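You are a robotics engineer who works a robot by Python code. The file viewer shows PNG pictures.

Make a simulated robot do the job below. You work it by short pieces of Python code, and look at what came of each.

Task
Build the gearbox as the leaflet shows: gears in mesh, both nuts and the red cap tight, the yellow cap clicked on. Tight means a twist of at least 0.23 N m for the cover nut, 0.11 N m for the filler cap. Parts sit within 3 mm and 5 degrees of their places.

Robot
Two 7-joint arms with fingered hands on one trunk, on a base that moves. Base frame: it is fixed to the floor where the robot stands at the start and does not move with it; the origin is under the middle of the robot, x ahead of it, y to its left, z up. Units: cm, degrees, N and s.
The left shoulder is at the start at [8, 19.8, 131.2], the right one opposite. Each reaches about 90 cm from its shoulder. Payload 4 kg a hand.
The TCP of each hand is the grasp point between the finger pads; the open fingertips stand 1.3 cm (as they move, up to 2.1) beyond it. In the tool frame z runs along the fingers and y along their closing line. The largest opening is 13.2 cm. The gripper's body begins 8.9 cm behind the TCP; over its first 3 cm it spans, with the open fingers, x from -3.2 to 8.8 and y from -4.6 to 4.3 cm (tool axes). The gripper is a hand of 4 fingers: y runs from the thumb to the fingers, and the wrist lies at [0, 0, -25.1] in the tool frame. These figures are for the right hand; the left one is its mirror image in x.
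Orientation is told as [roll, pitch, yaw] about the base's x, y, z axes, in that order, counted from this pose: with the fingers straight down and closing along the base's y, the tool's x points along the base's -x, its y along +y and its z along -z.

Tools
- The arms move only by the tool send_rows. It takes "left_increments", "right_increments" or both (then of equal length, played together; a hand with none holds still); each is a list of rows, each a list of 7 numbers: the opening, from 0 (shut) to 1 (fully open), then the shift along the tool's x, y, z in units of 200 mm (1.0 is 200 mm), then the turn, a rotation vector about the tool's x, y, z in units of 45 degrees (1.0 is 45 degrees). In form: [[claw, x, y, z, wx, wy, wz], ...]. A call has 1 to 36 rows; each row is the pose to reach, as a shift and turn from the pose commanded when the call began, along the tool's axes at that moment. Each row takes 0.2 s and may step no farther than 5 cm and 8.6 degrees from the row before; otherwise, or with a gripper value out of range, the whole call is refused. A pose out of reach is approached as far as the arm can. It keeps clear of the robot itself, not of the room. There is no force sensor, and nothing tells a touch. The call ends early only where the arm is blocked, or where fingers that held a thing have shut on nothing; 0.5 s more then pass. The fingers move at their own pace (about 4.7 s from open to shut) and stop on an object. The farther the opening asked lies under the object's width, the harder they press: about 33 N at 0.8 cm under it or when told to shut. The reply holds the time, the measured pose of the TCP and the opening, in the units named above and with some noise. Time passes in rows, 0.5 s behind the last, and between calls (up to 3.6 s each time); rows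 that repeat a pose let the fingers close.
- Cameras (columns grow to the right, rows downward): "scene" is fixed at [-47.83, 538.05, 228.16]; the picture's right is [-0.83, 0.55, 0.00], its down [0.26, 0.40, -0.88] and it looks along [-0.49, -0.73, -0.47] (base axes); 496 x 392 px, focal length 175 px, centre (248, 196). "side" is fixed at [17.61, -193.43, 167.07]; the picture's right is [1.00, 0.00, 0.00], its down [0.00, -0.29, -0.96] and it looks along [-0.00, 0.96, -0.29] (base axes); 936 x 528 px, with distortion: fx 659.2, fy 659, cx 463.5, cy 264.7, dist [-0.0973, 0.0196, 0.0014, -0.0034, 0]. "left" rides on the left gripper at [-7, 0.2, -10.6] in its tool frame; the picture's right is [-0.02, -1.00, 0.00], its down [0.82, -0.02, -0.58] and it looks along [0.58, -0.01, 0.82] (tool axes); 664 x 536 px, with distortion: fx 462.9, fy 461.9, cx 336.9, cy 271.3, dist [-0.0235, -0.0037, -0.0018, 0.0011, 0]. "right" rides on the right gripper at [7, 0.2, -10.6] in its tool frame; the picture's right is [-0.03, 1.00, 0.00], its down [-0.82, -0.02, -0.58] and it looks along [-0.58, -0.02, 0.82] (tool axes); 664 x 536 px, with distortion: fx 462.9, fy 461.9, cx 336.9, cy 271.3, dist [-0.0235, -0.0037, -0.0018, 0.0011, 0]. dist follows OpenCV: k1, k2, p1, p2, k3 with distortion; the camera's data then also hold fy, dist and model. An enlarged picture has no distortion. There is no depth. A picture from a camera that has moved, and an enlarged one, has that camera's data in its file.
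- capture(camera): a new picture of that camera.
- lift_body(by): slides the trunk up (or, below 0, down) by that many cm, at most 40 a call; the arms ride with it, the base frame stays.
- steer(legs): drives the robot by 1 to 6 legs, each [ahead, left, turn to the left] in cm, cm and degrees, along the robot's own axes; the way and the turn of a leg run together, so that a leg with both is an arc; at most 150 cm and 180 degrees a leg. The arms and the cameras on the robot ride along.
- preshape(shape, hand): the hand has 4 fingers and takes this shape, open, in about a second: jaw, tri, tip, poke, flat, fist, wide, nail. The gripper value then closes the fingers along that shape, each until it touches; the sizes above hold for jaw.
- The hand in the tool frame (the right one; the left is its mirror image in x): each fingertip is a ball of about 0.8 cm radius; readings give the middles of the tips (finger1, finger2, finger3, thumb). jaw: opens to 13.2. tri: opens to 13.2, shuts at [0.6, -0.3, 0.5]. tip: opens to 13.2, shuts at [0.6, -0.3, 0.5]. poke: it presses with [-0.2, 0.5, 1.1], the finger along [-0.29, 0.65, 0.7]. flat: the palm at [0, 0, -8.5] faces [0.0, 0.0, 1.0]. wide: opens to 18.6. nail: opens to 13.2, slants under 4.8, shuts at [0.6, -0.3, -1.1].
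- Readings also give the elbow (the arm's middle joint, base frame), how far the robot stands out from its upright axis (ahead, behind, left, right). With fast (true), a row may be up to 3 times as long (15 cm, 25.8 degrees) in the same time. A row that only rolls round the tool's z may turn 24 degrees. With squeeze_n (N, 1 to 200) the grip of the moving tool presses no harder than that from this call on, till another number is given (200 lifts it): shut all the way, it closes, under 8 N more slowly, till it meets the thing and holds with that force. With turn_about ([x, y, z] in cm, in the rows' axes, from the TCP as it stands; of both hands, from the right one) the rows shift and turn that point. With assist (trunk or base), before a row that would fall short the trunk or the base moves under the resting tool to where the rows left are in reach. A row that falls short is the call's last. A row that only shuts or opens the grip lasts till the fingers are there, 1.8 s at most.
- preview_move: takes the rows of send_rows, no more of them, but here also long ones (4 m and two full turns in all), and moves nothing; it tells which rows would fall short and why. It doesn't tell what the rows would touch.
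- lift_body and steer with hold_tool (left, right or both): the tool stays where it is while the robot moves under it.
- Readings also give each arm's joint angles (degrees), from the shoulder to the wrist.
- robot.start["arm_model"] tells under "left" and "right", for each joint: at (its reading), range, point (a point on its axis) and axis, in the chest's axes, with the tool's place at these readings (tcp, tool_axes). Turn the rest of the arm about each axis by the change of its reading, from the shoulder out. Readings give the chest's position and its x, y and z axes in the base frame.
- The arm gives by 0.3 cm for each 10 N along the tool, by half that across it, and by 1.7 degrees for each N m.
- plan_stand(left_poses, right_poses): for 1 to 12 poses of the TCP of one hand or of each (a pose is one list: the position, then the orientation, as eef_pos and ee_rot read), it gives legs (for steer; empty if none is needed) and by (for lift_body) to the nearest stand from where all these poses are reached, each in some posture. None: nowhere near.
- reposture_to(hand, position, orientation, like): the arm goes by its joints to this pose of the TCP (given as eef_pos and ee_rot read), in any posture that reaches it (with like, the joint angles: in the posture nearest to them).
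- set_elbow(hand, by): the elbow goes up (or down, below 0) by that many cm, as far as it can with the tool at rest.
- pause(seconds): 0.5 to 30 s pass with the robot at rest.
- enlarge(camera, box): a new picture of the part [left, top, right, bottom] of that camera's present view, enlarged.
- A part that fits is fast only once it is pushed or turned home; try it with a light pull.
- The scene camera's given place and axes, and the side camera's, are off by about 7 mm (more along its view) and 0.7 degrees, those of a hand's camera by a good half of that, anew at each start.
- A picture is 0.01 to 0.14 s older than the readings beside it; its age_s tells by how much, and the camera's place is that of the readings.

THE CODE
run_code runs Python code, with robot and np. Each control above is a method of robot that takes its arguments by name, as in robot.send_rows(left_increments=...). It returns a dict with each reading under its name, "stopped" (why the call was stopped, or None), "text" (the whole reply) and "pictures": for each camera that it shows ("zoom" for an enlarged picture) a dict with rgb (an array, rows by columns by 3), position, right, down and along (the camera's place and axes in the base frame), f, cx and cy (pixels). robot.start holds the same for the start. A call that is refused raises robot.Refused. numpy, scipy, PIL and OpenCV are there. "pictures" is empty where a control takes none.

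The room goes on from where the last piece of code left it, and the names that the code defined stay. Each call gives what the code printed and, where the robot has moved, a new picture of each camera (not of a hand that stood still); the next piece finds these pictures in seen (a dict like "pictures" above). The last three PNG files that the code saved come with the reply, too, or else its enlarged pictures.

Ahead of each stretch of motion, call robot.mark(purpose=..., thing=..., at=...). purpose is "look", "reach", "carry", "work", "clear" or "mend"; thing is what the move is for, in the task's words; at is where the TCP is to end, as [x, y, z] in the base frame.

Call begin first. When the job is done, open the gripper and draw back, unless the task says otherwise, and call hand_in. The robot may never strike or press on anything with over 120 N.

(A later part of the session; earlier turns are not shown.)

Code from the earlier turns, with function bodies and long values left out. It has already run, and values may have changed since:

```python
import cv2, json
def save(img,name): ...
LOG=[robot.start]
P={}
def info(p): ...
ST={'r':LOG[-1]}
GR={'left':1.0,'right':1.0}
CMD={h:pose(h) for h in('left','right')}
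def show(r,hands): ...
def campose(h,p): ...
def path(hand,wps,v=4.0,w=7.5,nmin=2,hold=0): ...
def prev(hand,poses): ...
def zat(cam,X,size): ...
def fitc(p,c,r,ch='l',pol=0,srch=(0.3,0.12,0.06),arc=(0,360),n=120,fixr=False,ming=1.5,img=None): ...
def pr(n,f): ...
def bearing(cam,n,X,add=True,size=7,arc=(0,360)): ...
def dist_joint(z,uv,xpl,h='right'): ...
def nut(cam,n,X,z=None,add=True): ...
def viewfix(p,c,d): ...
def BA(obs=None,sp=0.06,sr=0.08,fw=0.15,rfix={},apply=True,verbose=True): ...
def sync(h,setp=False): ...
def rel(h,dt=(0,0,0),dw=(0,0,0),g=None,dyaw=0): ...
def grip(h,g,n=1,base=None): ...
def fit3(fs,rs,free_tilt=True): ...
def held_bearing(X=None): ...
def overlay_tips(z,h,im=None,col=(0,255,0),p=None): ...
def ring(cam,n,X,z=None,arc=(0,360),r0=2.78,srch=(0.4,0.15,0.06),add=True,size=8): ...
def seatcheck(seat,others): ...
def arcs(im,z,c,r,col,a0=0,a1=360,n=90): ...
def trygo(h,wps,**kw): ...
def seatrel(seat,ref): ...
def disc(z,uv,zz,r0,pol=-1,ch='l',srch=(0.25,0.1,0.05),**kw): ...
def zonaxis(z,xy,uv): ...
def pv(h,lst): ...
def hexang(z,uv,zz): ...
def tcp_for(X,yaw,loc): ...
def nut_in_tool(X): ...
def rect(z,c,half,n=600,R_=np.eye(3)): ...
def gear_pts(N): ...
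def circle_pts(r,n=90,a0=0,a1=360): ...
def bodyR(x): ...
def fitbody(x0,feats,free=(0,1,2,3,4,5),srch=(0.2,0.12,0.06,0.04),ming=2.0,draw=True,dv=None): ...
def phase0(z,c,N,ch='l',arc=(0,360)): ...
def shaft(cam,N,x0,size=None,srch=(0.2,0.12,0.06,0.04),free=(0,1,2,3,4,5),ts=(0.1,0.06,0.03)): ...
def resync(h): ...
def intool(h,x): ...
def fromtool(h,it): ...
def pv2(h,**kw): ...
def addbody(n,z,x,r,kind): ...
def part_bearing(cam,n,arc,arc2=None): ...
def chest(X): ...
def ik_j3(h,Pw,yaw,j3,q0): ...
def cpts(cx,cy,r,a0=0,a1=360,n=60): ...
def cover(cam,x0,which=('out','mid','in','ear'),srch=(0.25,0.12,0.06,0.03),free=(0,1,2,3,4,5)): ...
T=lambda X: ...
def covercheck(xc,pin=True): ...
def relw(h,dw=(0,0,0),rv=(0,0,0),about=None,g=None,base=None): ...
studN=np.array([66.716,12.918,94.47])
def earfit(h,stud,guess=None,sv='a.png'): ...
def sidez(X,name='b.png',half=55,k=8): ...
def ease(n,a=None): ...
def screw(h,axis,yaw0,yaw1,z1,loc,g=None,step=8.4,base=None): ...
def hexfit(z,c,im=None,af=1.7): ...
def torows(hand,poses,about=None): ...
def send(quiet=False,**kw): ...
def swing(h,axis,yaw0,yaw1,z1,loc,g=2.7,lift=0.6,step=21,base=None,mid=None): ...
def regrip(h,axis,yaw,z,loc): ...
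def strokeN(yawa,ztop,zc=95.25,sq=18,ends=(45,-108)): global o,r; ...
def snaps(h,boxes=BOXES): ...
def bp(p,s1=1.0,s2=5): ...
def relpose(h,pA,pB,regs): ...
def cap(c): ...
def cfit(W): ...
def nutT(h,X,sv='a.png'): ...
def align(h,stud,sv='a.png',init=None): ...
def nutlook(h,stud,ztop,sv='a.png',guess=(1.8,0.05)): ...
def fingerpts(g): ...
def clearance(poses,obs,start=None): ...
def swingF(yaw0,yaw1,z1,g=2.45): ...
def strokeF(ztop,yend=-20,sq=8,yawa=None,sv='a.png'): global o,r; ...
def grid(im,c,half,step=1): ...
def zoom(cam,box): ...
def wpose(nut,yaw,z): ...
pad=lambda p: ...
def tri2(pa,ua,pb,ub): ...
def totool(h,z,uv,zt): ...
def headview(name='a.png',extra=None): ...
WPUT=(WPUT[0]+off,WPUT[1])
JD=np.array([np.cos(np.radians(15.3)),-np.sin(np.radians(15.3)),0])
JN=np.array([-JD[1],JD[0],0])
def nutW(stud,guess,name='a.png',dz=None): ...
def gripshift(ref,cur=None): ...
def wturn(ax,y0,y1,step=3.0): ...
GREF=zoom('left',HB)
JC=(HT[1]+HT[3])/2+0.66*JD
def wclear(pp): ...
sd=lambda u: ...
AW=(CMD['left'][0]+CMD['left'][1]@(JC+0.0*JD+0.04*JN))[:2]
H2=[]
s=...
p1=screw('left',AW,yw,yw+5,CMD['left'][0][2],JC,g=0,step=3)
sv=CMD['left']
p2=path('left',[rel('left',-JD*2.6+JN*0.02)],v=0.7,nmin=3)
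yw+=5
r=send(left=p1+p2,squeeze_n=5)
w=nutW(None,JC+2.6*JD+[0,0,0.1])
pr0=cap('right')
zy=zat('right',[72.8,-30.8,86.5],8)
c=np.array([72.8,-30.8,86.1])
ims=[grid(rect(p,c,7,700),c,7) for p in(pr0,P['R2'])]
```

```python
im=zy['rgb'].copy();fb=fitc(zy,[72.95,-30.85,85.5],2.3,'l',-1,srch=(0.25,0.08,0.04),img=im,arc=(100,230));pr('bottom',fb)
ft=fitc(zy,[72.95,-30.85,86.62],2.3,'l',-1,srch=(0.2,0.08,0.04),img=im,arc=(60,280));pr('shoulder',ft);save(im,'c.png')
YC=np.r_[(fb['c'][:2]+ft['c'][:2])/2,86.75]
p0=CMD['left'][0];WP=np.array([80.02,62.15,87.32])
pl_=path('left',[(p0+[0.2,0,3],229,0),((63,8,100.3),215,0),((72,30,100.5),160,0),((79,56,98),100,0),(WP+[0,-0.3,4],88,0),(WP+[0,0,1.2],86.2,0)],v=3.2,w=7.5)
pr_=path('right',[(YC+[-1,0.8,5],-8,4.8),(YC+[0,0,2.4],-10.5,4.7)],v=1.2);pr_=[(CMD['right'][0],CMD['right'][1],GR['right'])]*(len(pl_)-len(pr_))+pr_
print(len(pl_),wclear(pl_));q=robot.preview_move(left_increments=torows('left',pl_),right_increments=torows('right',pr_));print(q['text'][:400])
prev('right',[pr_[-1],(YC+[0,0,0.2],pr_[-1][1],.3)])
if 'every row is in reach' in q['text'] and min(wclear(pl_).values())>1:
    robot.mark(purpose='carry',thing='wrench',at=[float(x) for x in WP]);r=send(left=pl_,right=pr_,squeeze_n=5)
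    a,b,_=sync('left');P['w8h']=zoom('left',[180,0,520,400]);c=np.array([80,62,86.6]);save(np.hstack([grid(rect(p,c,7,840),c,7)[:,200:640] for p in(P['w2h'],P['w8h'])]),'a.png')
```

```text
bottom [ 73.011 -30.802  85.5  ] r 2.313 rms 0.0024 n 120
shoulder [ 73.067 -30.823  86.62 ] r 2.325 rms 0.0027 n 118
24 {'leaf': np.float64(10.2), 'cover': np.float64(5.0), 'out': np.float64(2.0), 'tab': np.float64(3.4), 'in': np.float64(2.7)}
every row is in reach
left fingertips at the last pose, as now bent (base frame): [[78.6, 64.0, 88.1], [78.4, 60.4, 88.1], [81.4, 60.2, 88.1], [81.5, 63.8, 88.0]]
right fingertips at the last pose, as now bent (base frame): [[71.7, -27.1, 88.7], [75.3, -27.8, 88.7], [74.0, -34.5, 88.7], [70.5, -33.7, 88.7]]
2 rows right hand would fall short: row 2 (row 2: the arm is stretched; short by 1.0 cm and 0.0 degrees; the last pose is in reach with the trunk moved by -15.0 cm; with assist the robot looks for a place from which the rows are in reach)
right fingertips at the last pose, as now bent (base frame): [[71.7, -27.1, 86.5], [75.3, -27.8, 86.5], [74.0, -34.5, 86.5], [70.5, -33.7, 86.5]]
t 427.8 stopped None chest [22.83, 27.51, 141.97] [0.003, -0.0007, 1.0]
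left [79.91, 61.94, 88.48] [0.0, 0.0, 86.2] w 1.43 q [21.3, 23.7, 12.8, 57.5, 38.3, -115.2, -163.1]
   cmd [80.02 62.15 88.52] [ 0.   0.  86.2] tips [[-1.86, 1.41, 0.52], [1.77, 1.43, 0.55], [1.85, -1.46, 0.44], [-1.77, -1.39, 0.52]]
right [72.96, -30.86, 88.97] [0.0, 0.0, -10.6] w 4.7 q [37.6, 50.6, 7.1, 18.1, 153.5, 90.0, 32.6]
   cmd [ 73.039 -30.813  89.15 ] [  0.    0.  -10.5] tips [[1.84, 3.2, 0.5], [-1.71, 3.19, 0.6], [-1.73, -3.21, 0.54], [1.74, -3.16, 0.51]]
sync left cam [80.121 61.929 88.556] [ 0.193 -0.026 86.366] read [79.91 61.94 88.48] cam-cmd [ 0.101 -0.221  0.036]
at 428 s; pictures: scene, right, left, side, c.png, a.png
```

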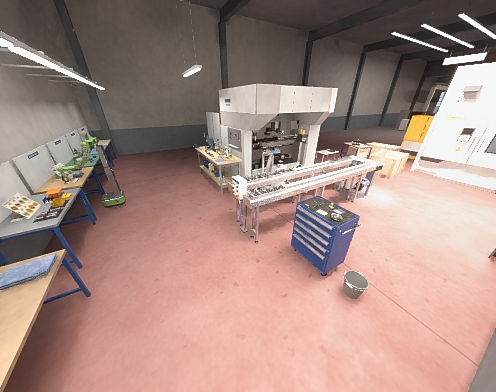

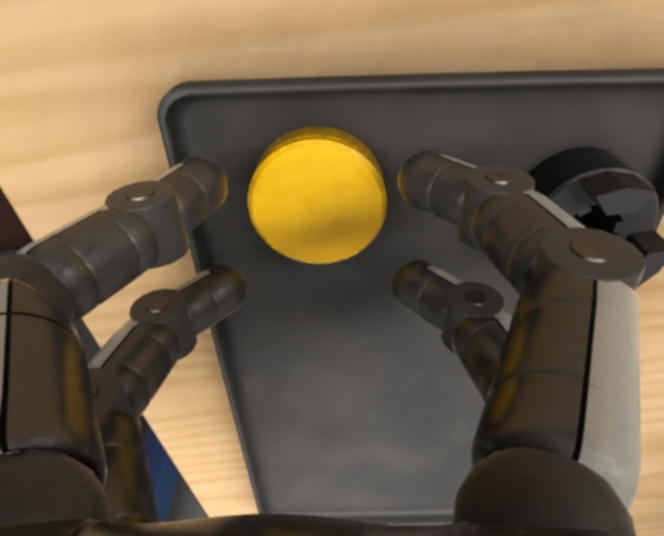

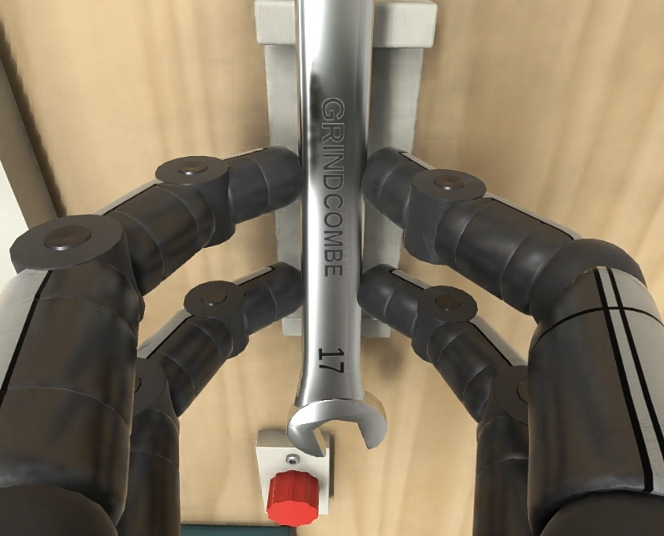

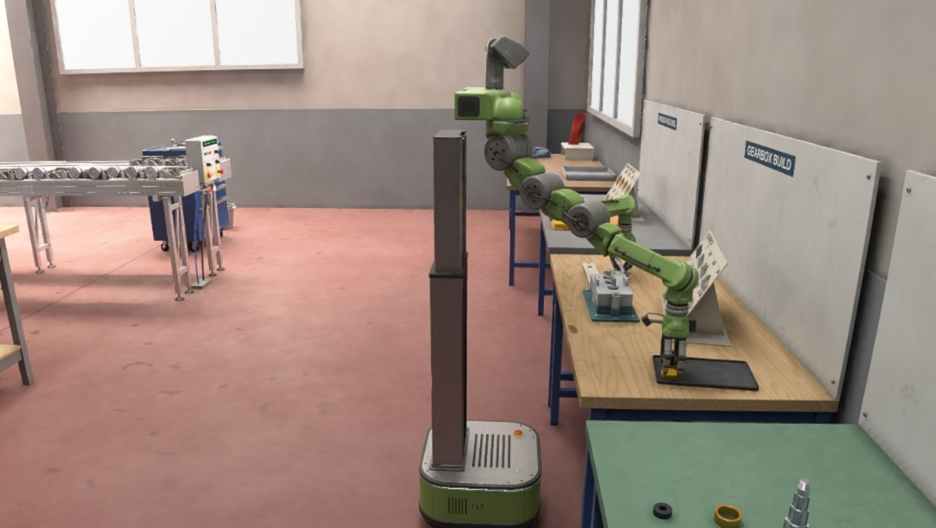

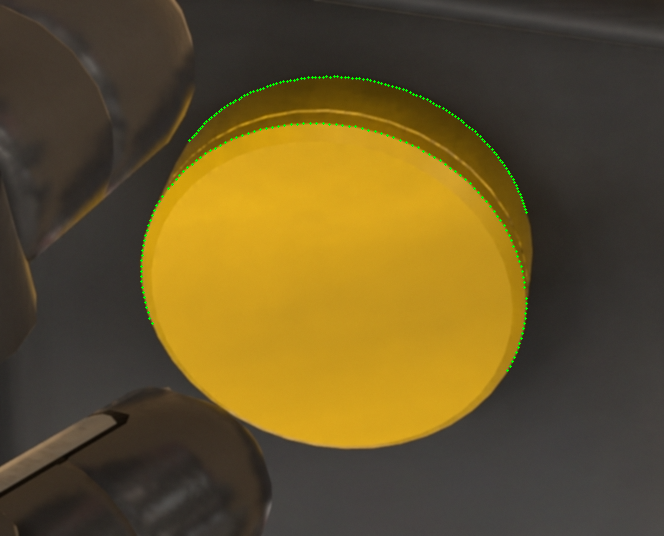

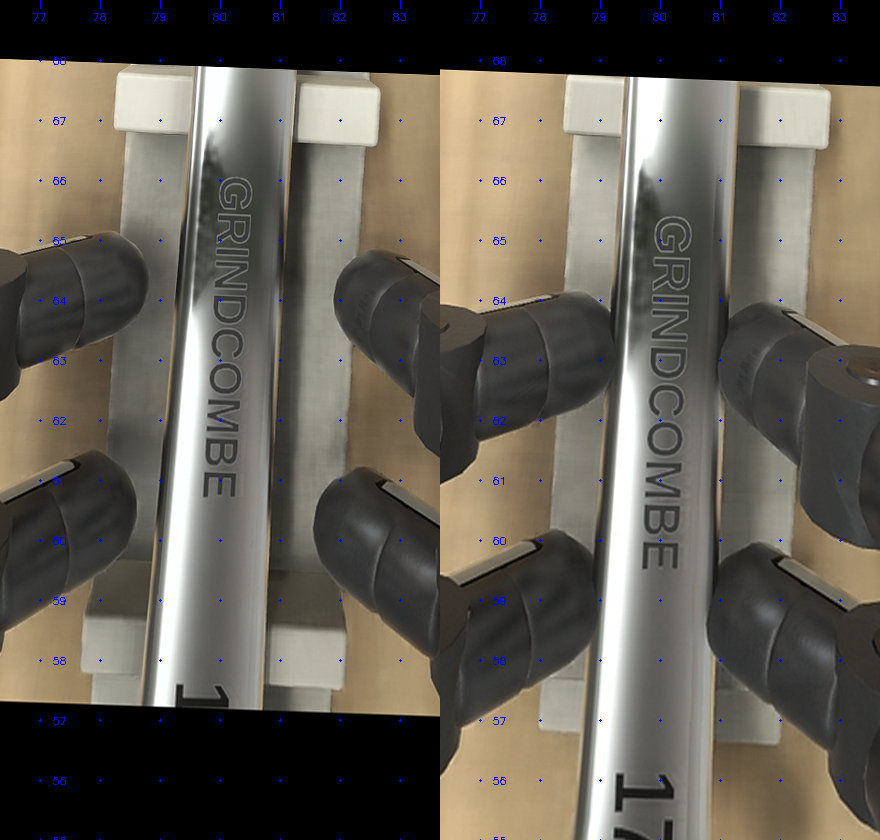

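```python
t=rel('left',dw=(0.18,0.15,-1.27));robot.mark(purpose='carry',thing='wrench',at=[float(x) for x in t[0]])
pp=path('left',[t],v=0.5);pp+=grip('left',3.4,base=pp[-1]);r=send(left=pp,squeeze_n=5,quiet=True)
P['w9h']=zoom('left',[180,0,520,400]);c=np.array([80,62,87.0]);save(np.hstack([grid(rect(p,c,7,840),c,7)[:,200:640] for p in(P['w2h'],P['w9h'])]),'a.png')
RC=np.array([77.25,45.77,87.66]);LR=np.array([1.8,0,0]);p0=CMD['left'][0];tg=tcp_for(RC,212,LR)+[0,0,4.6]
robot.mark(purpose='reach',thing='red cap',at=[float(x) for x in tg-[0,0,4.4]])
r=trygo('left',[(p0+[0,0,3.2],87,3.4),(p0+[-1,-5,5.5],125,3.8),(tg,212,3.8)],v=2.0,w=7.7)
P['red6']=zat('left',RC,6);save(P['red6']['rgb'],'b.png');sidez(RC-[0,0,.7],'c.png');
```

```text
23 rows every row is in reach
left fingertips at the last pose, as now bent (base frame): [[75.4, 41.8, 91.8], [78.5, 43.6, 91.8], [75.9, 47.8, 91.8], [72.8, 45.9, 91.8]]
t 435.5 stopped None chest [22.76, 27.42, 142.02] [0.0025, -0.0013, 1.0]
left [75.6, 44.6, 92.29] [-0.2, 0.1, -148.1] w 3.69 q [1.0, -3.4, 46.2, 58.0, 44.2, -125.6, -11.1]
   cmd [75.724 44.816 92.26 ] [   0.    0. -148.] tips [[-1.8, 2.7, 0.47], [1.76, 2.72, 0.51], [1.92, -2.73, 0.45], [-1.78, -2.7, 0.47]]
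at 436 s; pictures: scene, left, side, a.png, b.png, c.png
```

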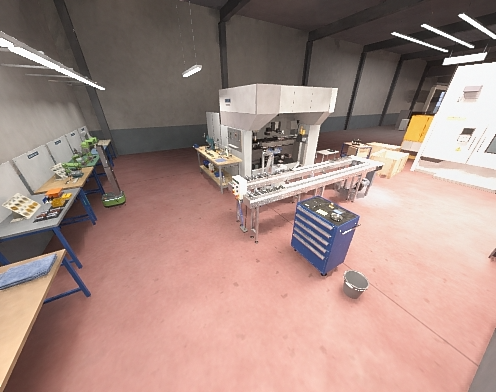

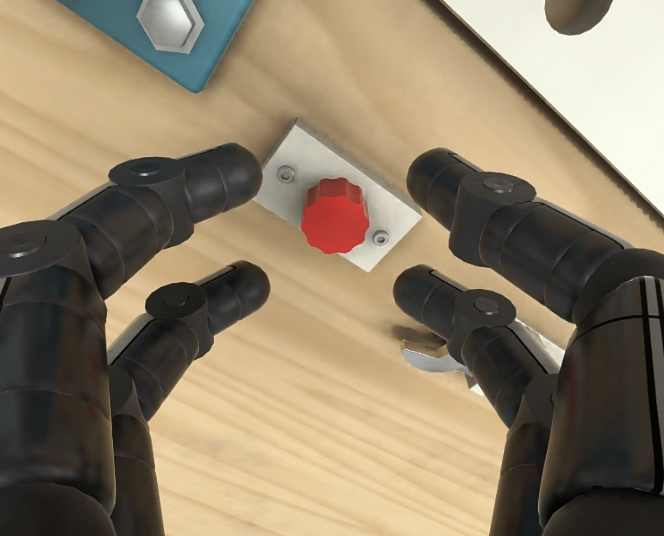

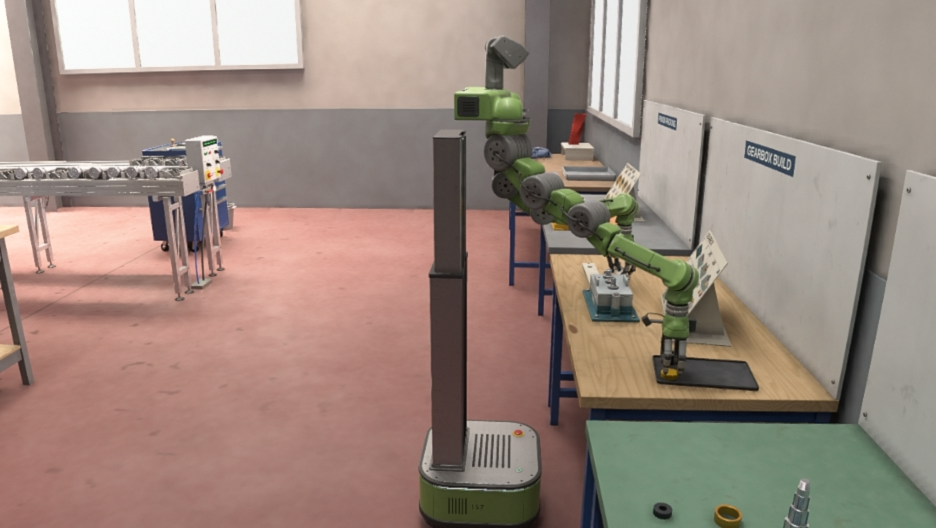

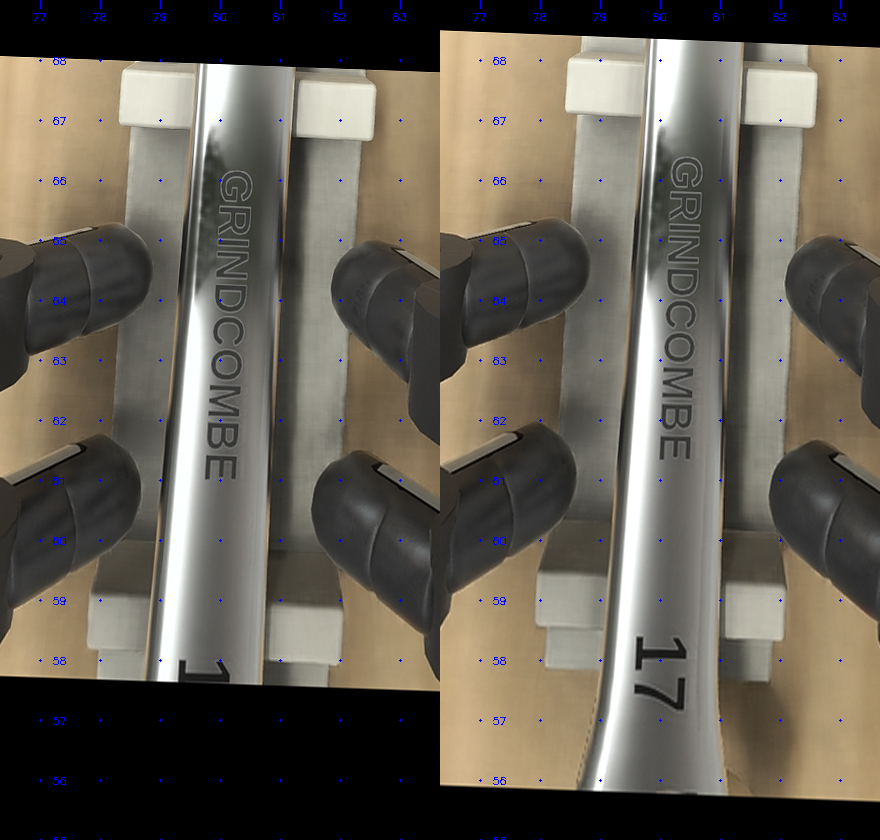

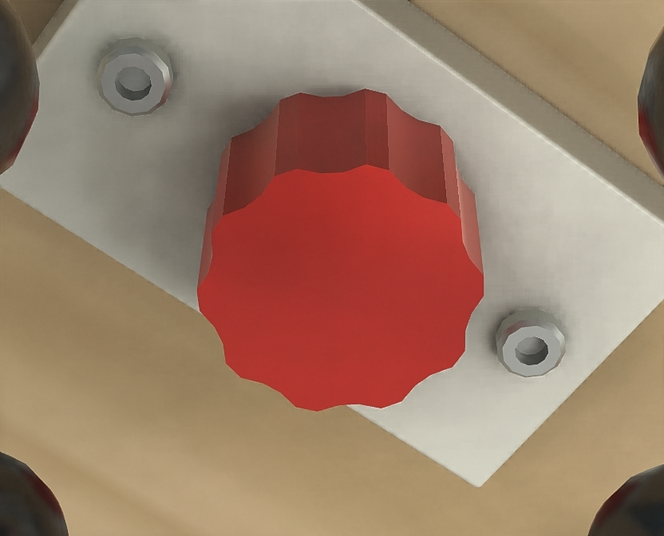

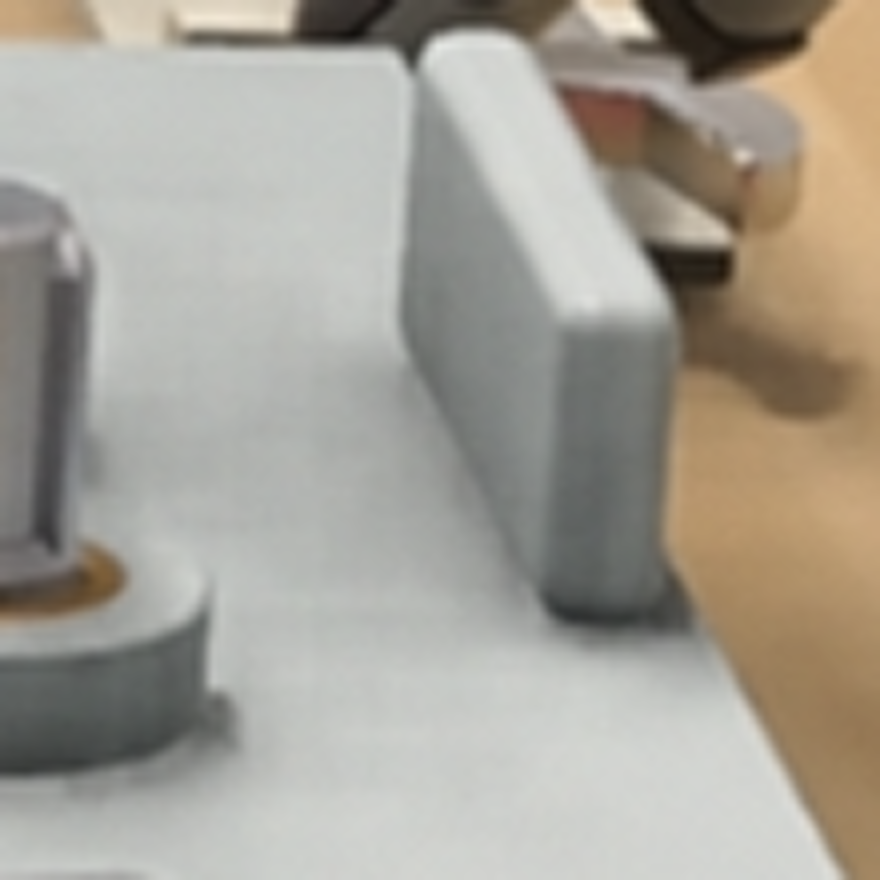

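```python
def yfit(X,sv='a.png',arcs_=None):
    z=zat('right',X,8);im=z['rgb'].copy();a,b=campose('right',z);cd=np.degrees(np.arctan2(*(np.array(z['position'])-X)[[1,0]]))
    f=fitc(z,np.array(X)-[0,0,0.1],2.31,'l',-1,srch=(0.25,0.08,0.04),img=im,arc=arcs_ or (cd-130,cd+130));pr('shoulder',f);o=fit3([f],[2.31],True);o2=fit3([f],[2.31],False)[0];print('  in tool',b.T@(f['c']-a),'by size',o2,'free',o[:2])
    if sv: save(cv2.resize(im,None,fx=1.3,fy=1.3),sv)
    return b.T@(f['c']-a),o2,f,z
t0,_,f,_=yfit(YC,None)
if np.abs(t0[:2]).max()<0.4:
    robot.mark(purpose='reach',thing='yellow cap',at=[float(YC[0]),float(YC[1]),86.95])
    r=robot.lift_body(by=-1.5);LOG.append(r);ST['r']=r;show(r,[]);resync('right');resync('left');t0,t1,f,_=yfit(YC,None)
    p=CMD['right'][0]+CMD['right'][1]@np.array([t0[0],t0[1],t0[2]-0.30]);r=trygo('right',[(p,-10.5,4.4)],v=0.5);t0,t1,f,_=yfit(YC);sidez(YC,'b.png',half=75,k=6)
```

```text
shoulder [ 73.039 -30.863  86.65 ] r 2.312 rms 0.0025 n 117
  in tool [0.106 0.066 2.48 ] by size [0.11  0.066 2.471] free (array([0.116, 0.068, 2.462]), array([ 0.365, -0.205]))
t 436.4 stopped None chest [22.87, 27.32, 140.54] [0.0027, -0.0013, 1.0]
sync right cam [ 73.056 -30.936  87.702] [  0.125  -0.181 -10.416] read [ 72.88 -30.84  87.6 ] cam-cmd [ 0.016 -0.123 -1.448]
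cmd now [ 72.968 -30.888  87.651] [  0.113  -0.09  -10.508]
sync left cam [75.701 44.804 90.68 ] [  -0.071    0.001 -147.959] read [75.64 44.62 90.74] cam-cmd [-0.023 -0.012 -1.58 ]
cmd now [75.67  44.712 90.71 ] [  -0.135    0.051 -148.03 ]
shoulder [ 72.929 -30.834  86.65 ] r 2.316 rms 0.0024 n 120
  in tool [0.146 0.075 1.051] by size [0.163 0.076 1.02 ] free (array([0.168, 0.078, 1.014]), array([ 0.301, -0.202]))
2 rows every row is in reach
right fingertips at the last pose, as now bent (base frame): [[71.7, -27.3, 86.3], [75.2, -27.9, 86.2], [74.0, -34.2, 86.4], [70.5, -33.5, 86.4]]
t 437.3 stopped None chest [22.83, 27.35, 140.54] [0.0024, -0.0011, 1.0]
right [72.77, -30.76, 86.85] [0.1, 0.0, -10.6] w 4.25 q [37.6, 53.2, 2.5, 18.2, 154.5, 87.7, 33.5]
   cmd [ 72.84  -30.787  86.899] [  0.    0.  -10.5] tips [[1.79, 2.9, 0.56], [-1.77, 2.93, 0.52], [-1.73, -2.88, 0.54], [1.79, -2.95, 0.5]]
shoulder [ 73.043 -30.857  86.65 ] r 2.327 rms 0.0027 n 120
  in tool [-0.066  0.     0.343] by size [-0.012  0.006  0.256] free (array([-0.007,  0.008,  0.251]), array([ 0.252, -0.184]))
at 437 s; pictures: scene, right, left, side, a.png, b.png
```

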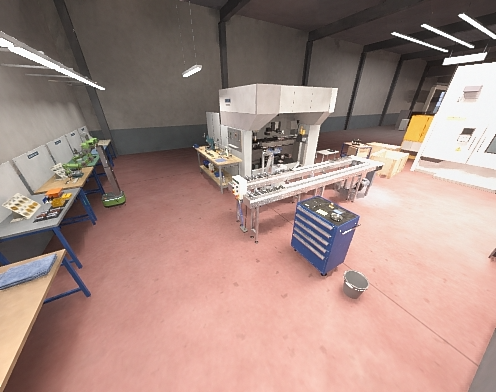

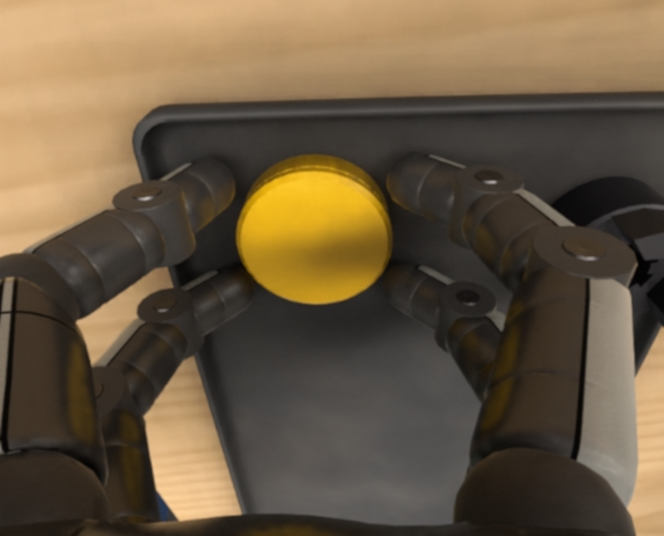

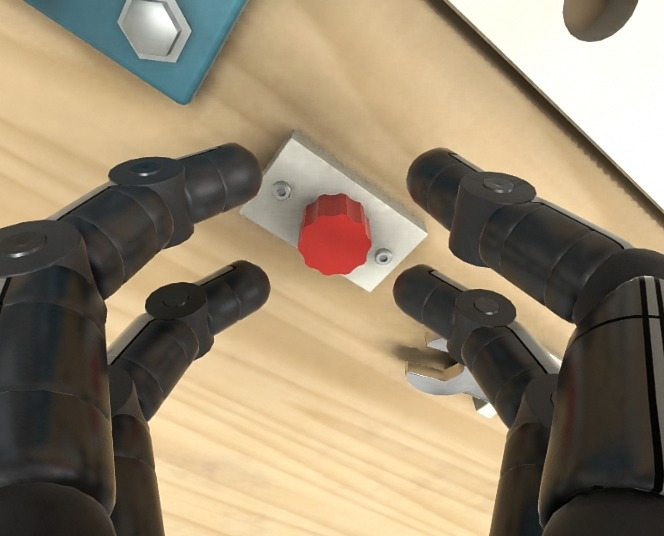

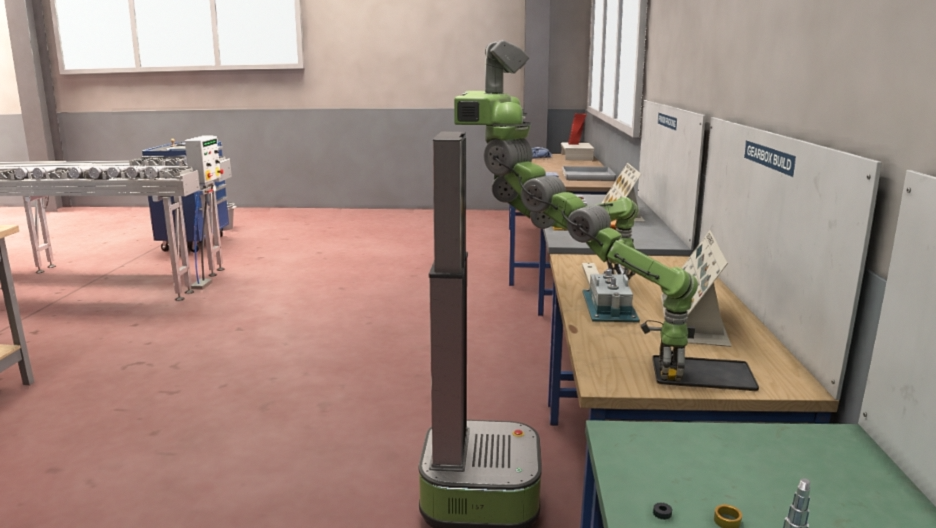

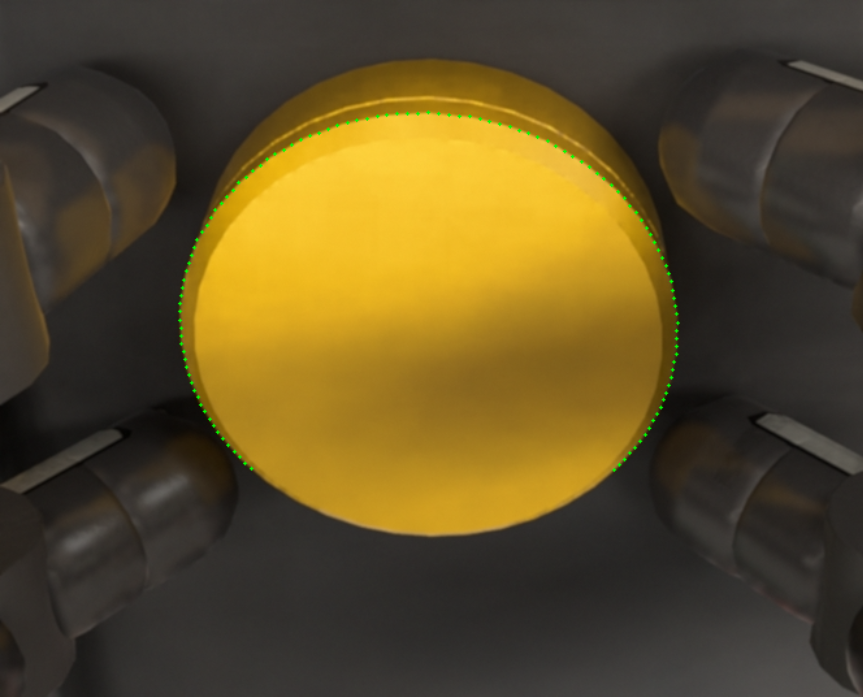

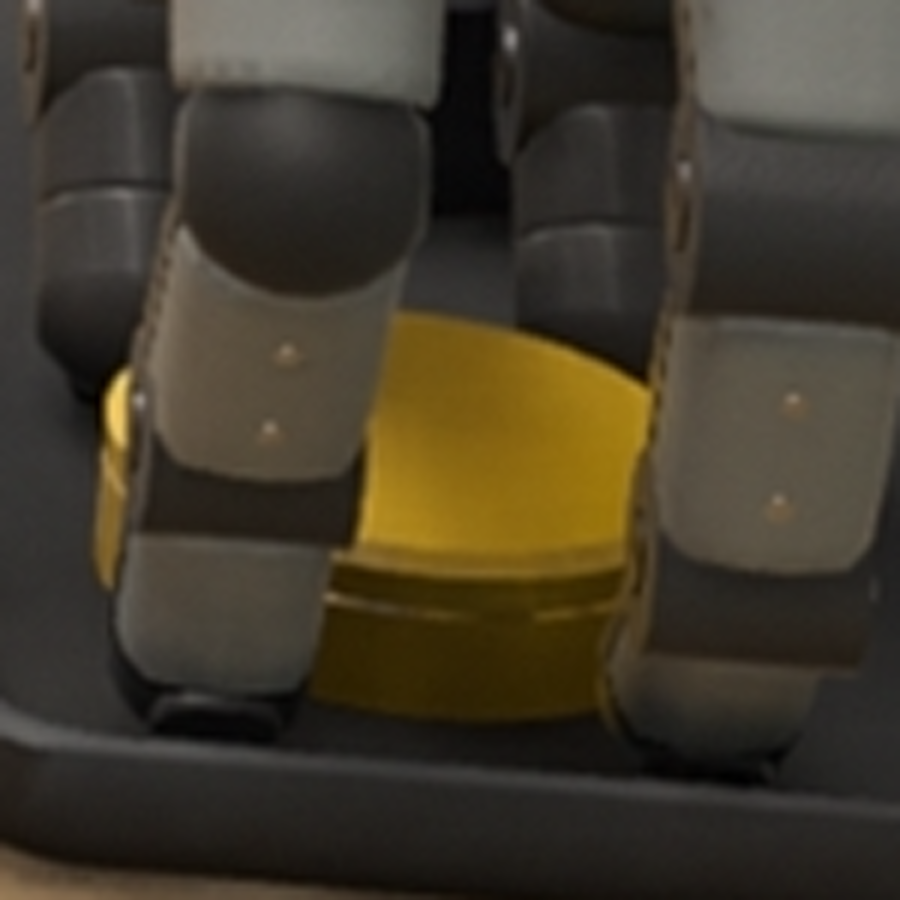

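```python
p0,R_=CMD['right'];MB=np.array([67.55,25.98,94.73]);robot.mark(purpose='carry',thing='yellow cap',at=[67.55,25.98,95.4])
r=send(right=grip('right',0)+[(p0+[0,0,d],R_,0.) for d in(0.4,1.2,2.1,3.0)],squeeze_n=7)
a,b=campose('right',cap('right'));t0,YT,f,_=yfit(a+b@np.array([0,0,0.2]),'c.png')
if np.linalg.norm(YT-[0,0,.28])<0.3 and np.abs(fit3([f],[2.31],True)[1]).max()<3:
    tg=np.r_[tcp_for(MB,-3.5,YT)[:2]+[0,-0.1],98.2]
    r=trygo('right',[(p0+[-0.5,2,7],-10,0),((69.5,3,100),-6,0),((67.7,22.5,100.3),-3.5,0),(tg+[0,0,1.2],-3.5,0),(tg,-3.5,0)],v=4,squeeze_n=7)
    a,b,_=sync('right');t0,YT,f,z=yfit(a+b@(YT-[0,0,.1]));sidez(MB+[0,0,1.5],'b.png',half=75,k=6)
```

```text
t 439.7 stopped None chest [22.87, 27.32, 140.54] [0.0027, -0.0013, 1.0]
right [72.8, -30.7, 89.92] [-0.3, 0.1, -10.5] w 2.87 q [37.4, 43.5, 16.5, 21.8, 149.7, 98.1, 29.6]
   cmd [ 72.84  -30.787  89.899] [  0.    0.  -10.5] tips [[1.84, 2.13, 0.55], [-1.74, 2.17, 0.49], [-1.78, -2.21, 0.38], [1.89, -2.1, 0.52]]
shoulder [ 73.25  -30.77   89.744] r 2.345 rms 0.0061 n 91
  in tool [-0.223  0.02   0.299] by size [-0.109  0.034  0.125] free (array([-0.097,  0.037,  0.12 ]), array([ 0.759, -0.359]))
18 rows every row is in reach
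right fingertips at the last pose, as now bent (base frame): [[65.9, 28.2, 97.5], [69.5, 28.0, 97.5], [69.2, 23.7, 97.6], [65.5, 24.0, 97.5]]
t 444.8 stopped None chest [22.73, 27.6, 140.68] [0.0021, 0.0004, 1.0]
right [67.37, 25.87, 98.11] [-0.3, 0.0, -3.5] w 2.86 q [-29.7, -8.2, 56.5, 63.2, 121.5, 145.5, 61.4]
   cmd [67.439 25.852 98.2  ] [ 0.   0.  -3.5] tips [[1.84, 2.13, 0.55], [-1.79, 2.17, 0.43], [-1.8, -2.19, 0.46], [1.89, -2.1, 0.52]]
sync right cam [67.417 25.959 98.25 ] [-0.249 -0.078 -3.479] read [67.37 25.87 98.11] cam-cmd [-0.022  0.106  0.05 ]
shoulder [67.526 25.976 98.126] r 2.314 rms 0.0035 n 57
  in tool [-0.108  0.025  0.125] by size [-0.099  0.028  0.109] free (array([-0.093,  0.027,  0.102]), array([0.137, 0.238]))
at 445 s; pictures: scene, right, side, c.png, a.png, b.png
```

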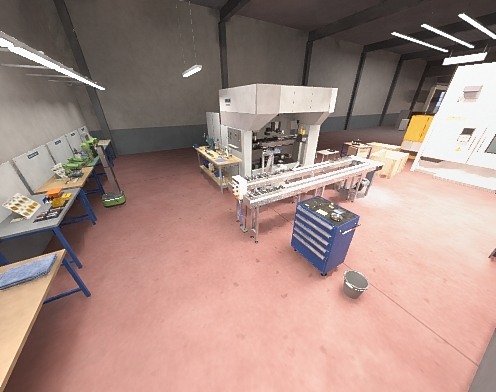

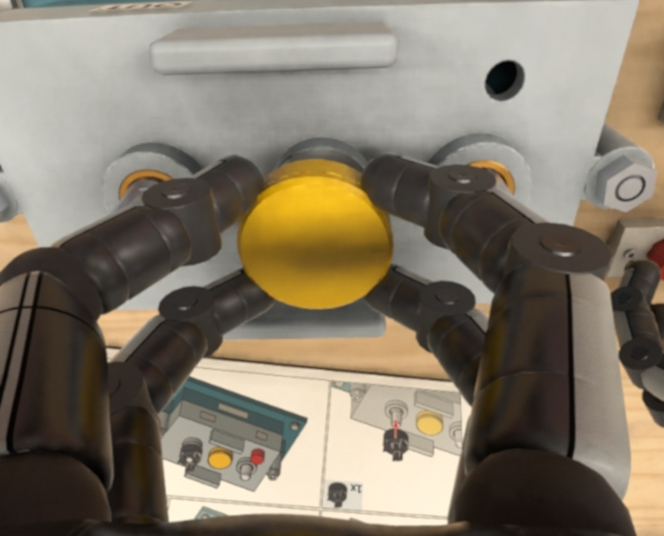

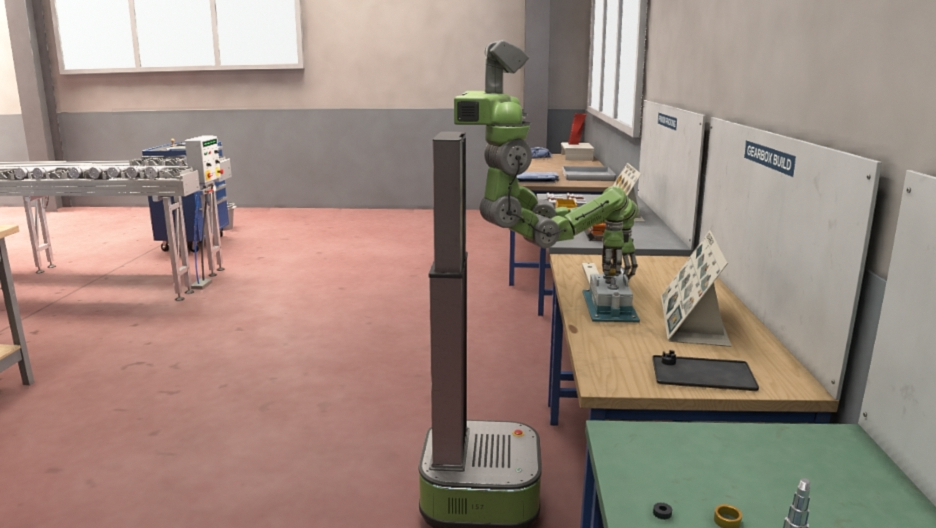

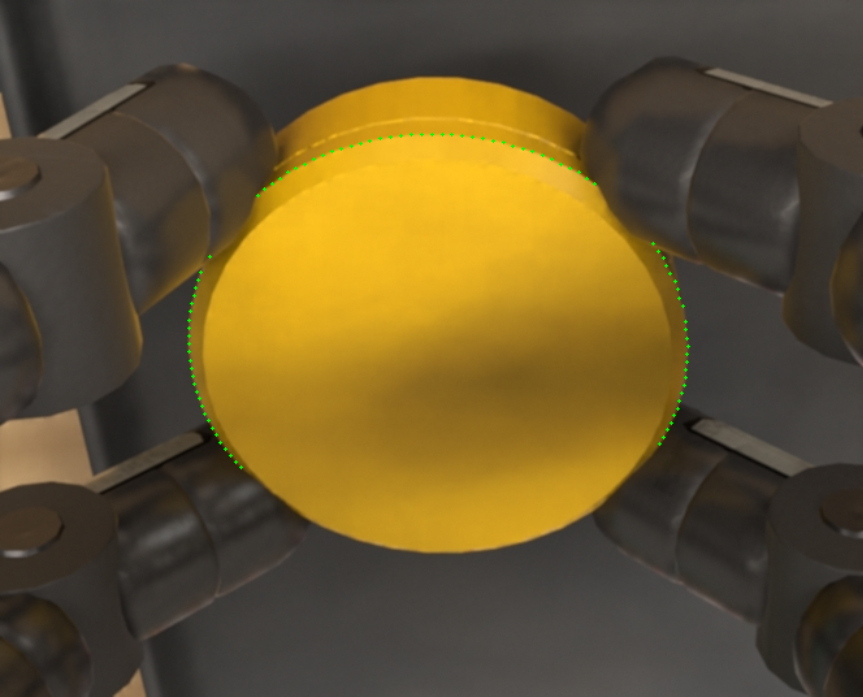

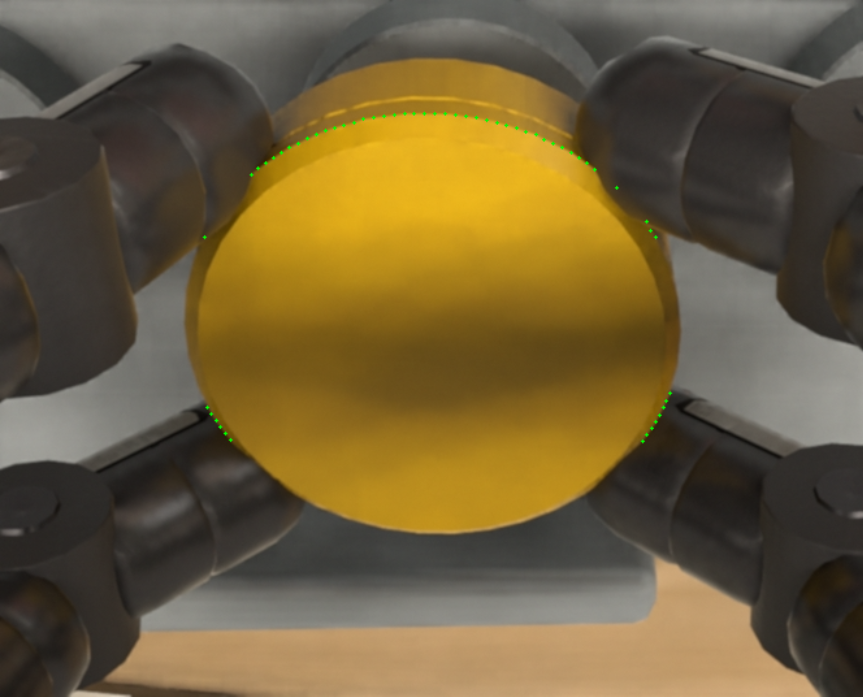

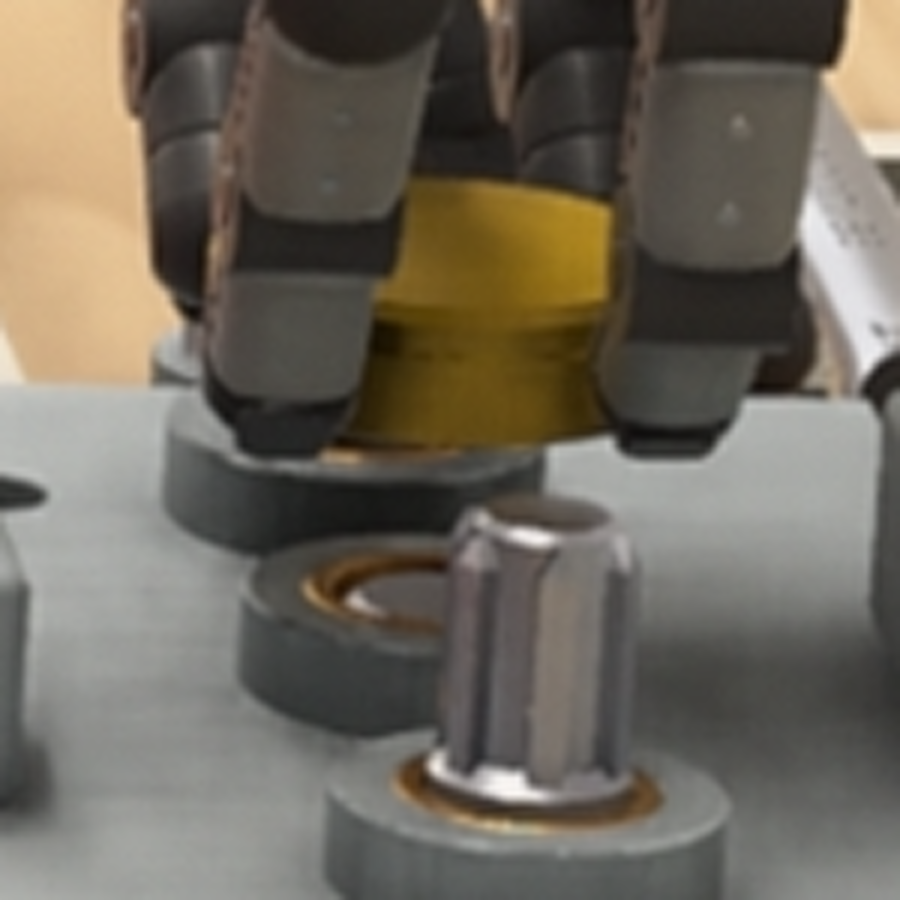

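```python
zb=zoom('right',[90,0,550,371]);P['bosses']=zb;im=zb['rgb'].copy();a,b=campose('right',zb);FB={}
for n,c,arc in(('mid',MB,(125,230)),('in',[67.87,31.5,94.73],(100,215)),('out',[67.18,19.95,94.73],(135,260))):
    FB[n]=fitc(zb,c,1.83,'l',-1,srch=(0.25,0.08,0.04),img=im,arc=arc,fixr=True,ming=1.0);pr(n,FB[n]);print('   ',b.T@(FB[n]['c']-a))
FB['fill']=fitc(zb,[64.36,32.3,93.7],0.64,'l',1,srch=(0.25,0.08,0.04),img=im);pr('fill',FB['fill']);print('   ',b.T@(FB['fill']['c']-a))
save(cv2.resize(im,None,fx=2,fy=2),'a.png');c=np.array([65,29,96.1]);save(grid(rect(zb,c,6,840),c,6),'b.png');print(YT)
```

```text
mid [67.484 26.092 94.73 ] r 1.830 rms 0.0045 n 69
    [-0.054  0.152  3.52 ]
in [67.821 31.571 94.73 ] r 1.830 rms 0.0063 n 101
    [-0.059  5.641  3.496]
out [67.1   20.076 94.73 ] r 1.830 rms 0.0057 n 115
    [-0.036 -5.876  3.546]
fill [64.368 32.397 93.7  ] r 0.635 rms 0.0040 n 120
    [3.44  6.261 4.519]
[-0.099  0.028  0.109]
at 445 s; pictures: a.png, b.png
```

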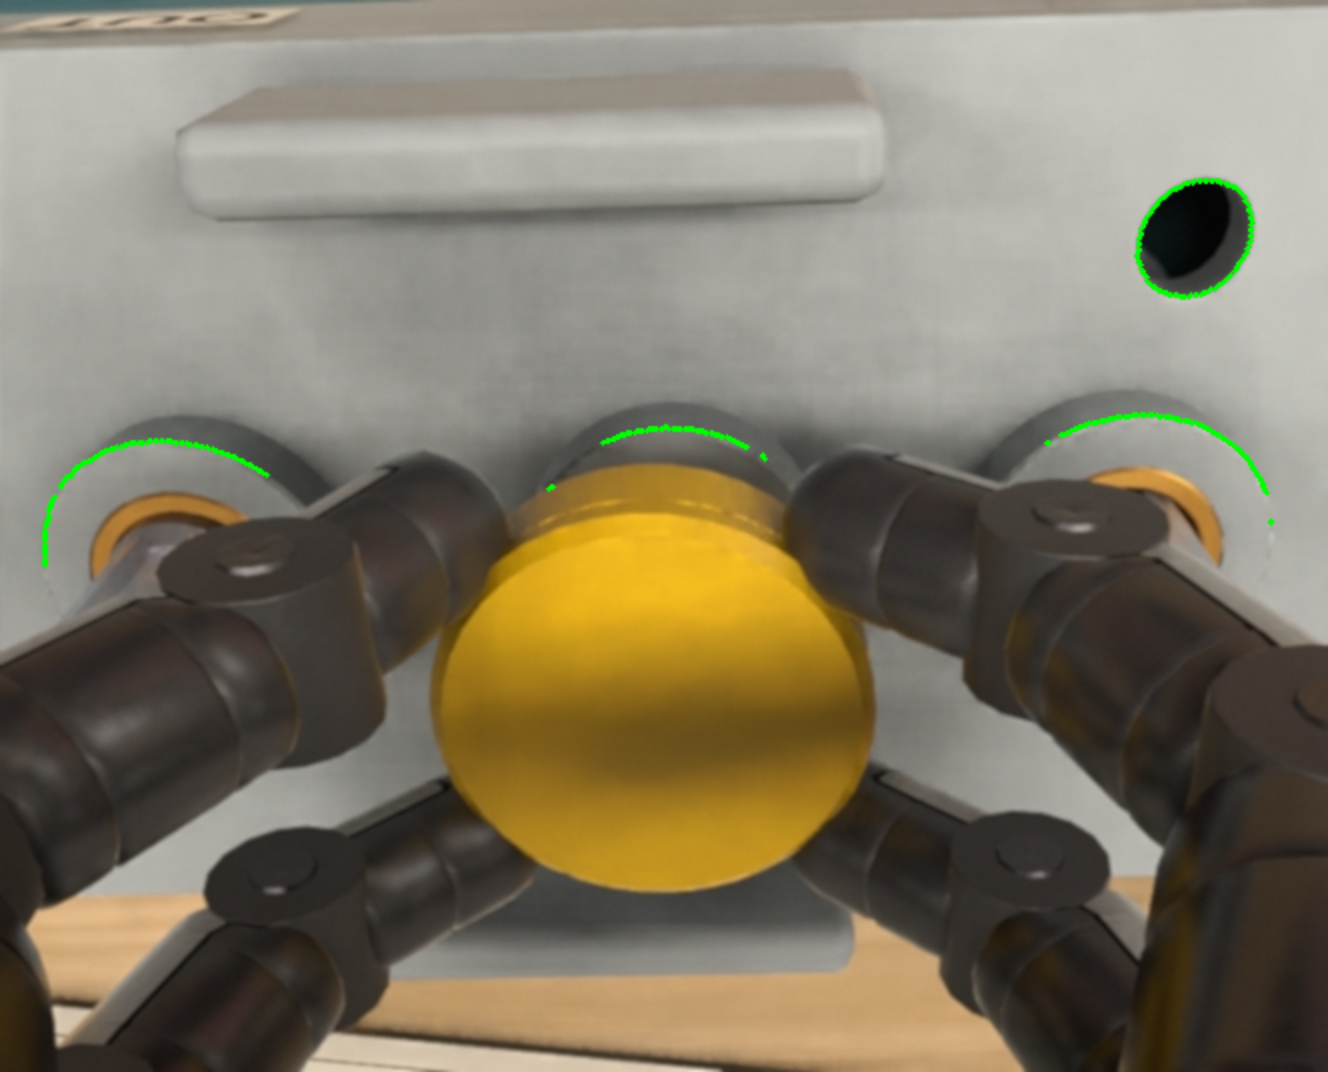

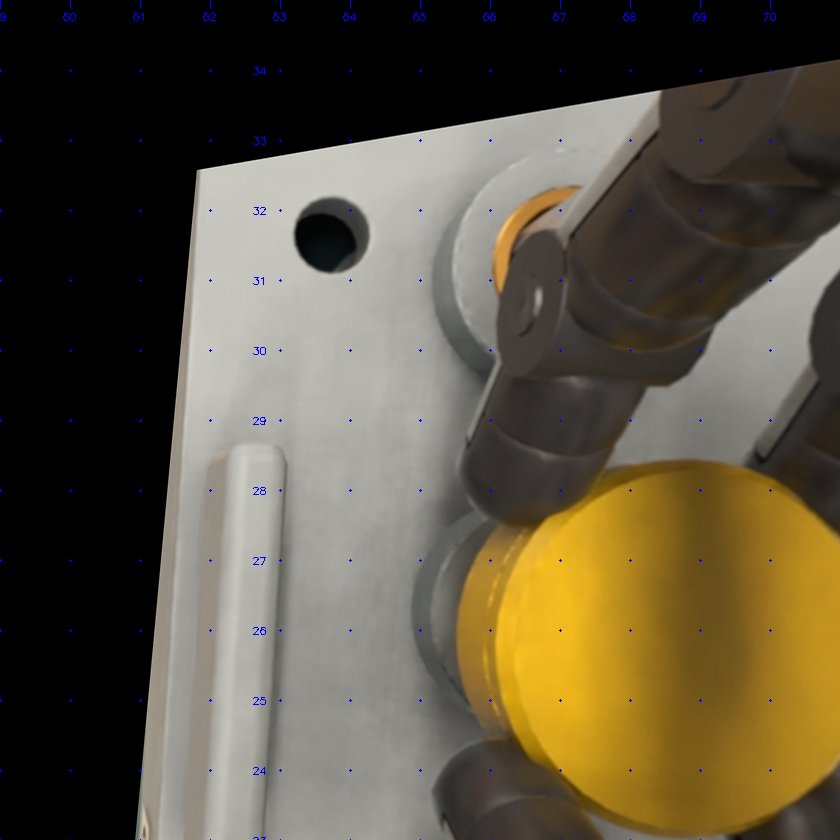

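```python
import inspect
resync('right');resync('left')
p=cap('right');save(p['rgb'],'a.png')
sidez([67.55,25.98,96],'b.png',half=90,k=5)
print(P.keys())
```

```text
sync right cam [67.417 25.959 98.25 ] [-0.249 -0.078 -3.479] read [67.37 25.87 98.11] cam-cmd [-0.022  0.106  0.05 ]
cmd now [67.393 25.914 98.18 ] [-0.275 -0.039 -3.489]
sync left cam [75.669 44.96  90.578] [  -0.068   -0.02  -147.976] read [75.72 44.75 90.7 ] cam-cmd [-0.002  0.248 -0.132]
cmd now [75.694 44.855 90.639] [  -0.084    0.04  -148.038]
dict_keys(['L1', 'R1', 'S1', 'R1a', 'L1h', 'L1s', 'L1l', 'L1c', 'R2', 'L2', 'coup2', 'nut1_2', 'nut2_2', 'yel2', 'S2', 'R3', 'n1_3', 'n2_3', 'S3', 's_in', 's_mid', 's_out', 'L3', 'R5', 'R5z', 'hL', 'hS', 'R5b', 'L5b', 'R6z', 'n1_4', 'coup4', 'yel5', 'o1', 'm1', 'i1', 'Lc', 'L6', 'n1_6', 'n2_6', 'm2', 'o2', 'o3', 'o3t', 'sN1', 'red2', 'i2', 'Smid', 'zc', 'red3', 'cov3', 'Lcov', 'spl', 'coup5', 'red4', 'fill1', 'inb', 'w1', 'w1f', 'red5', 'yel6', 'w1h', 'w2h', 'w2', 'w3', 'w3f', 'w4', 'w5h', 'w5', 'w6h', 'w7', 'w7b', 'yel7', 'w8h', 'w9h', 'red6', 'bosses'])
at 445 s; pictures: a.png, b.png
```

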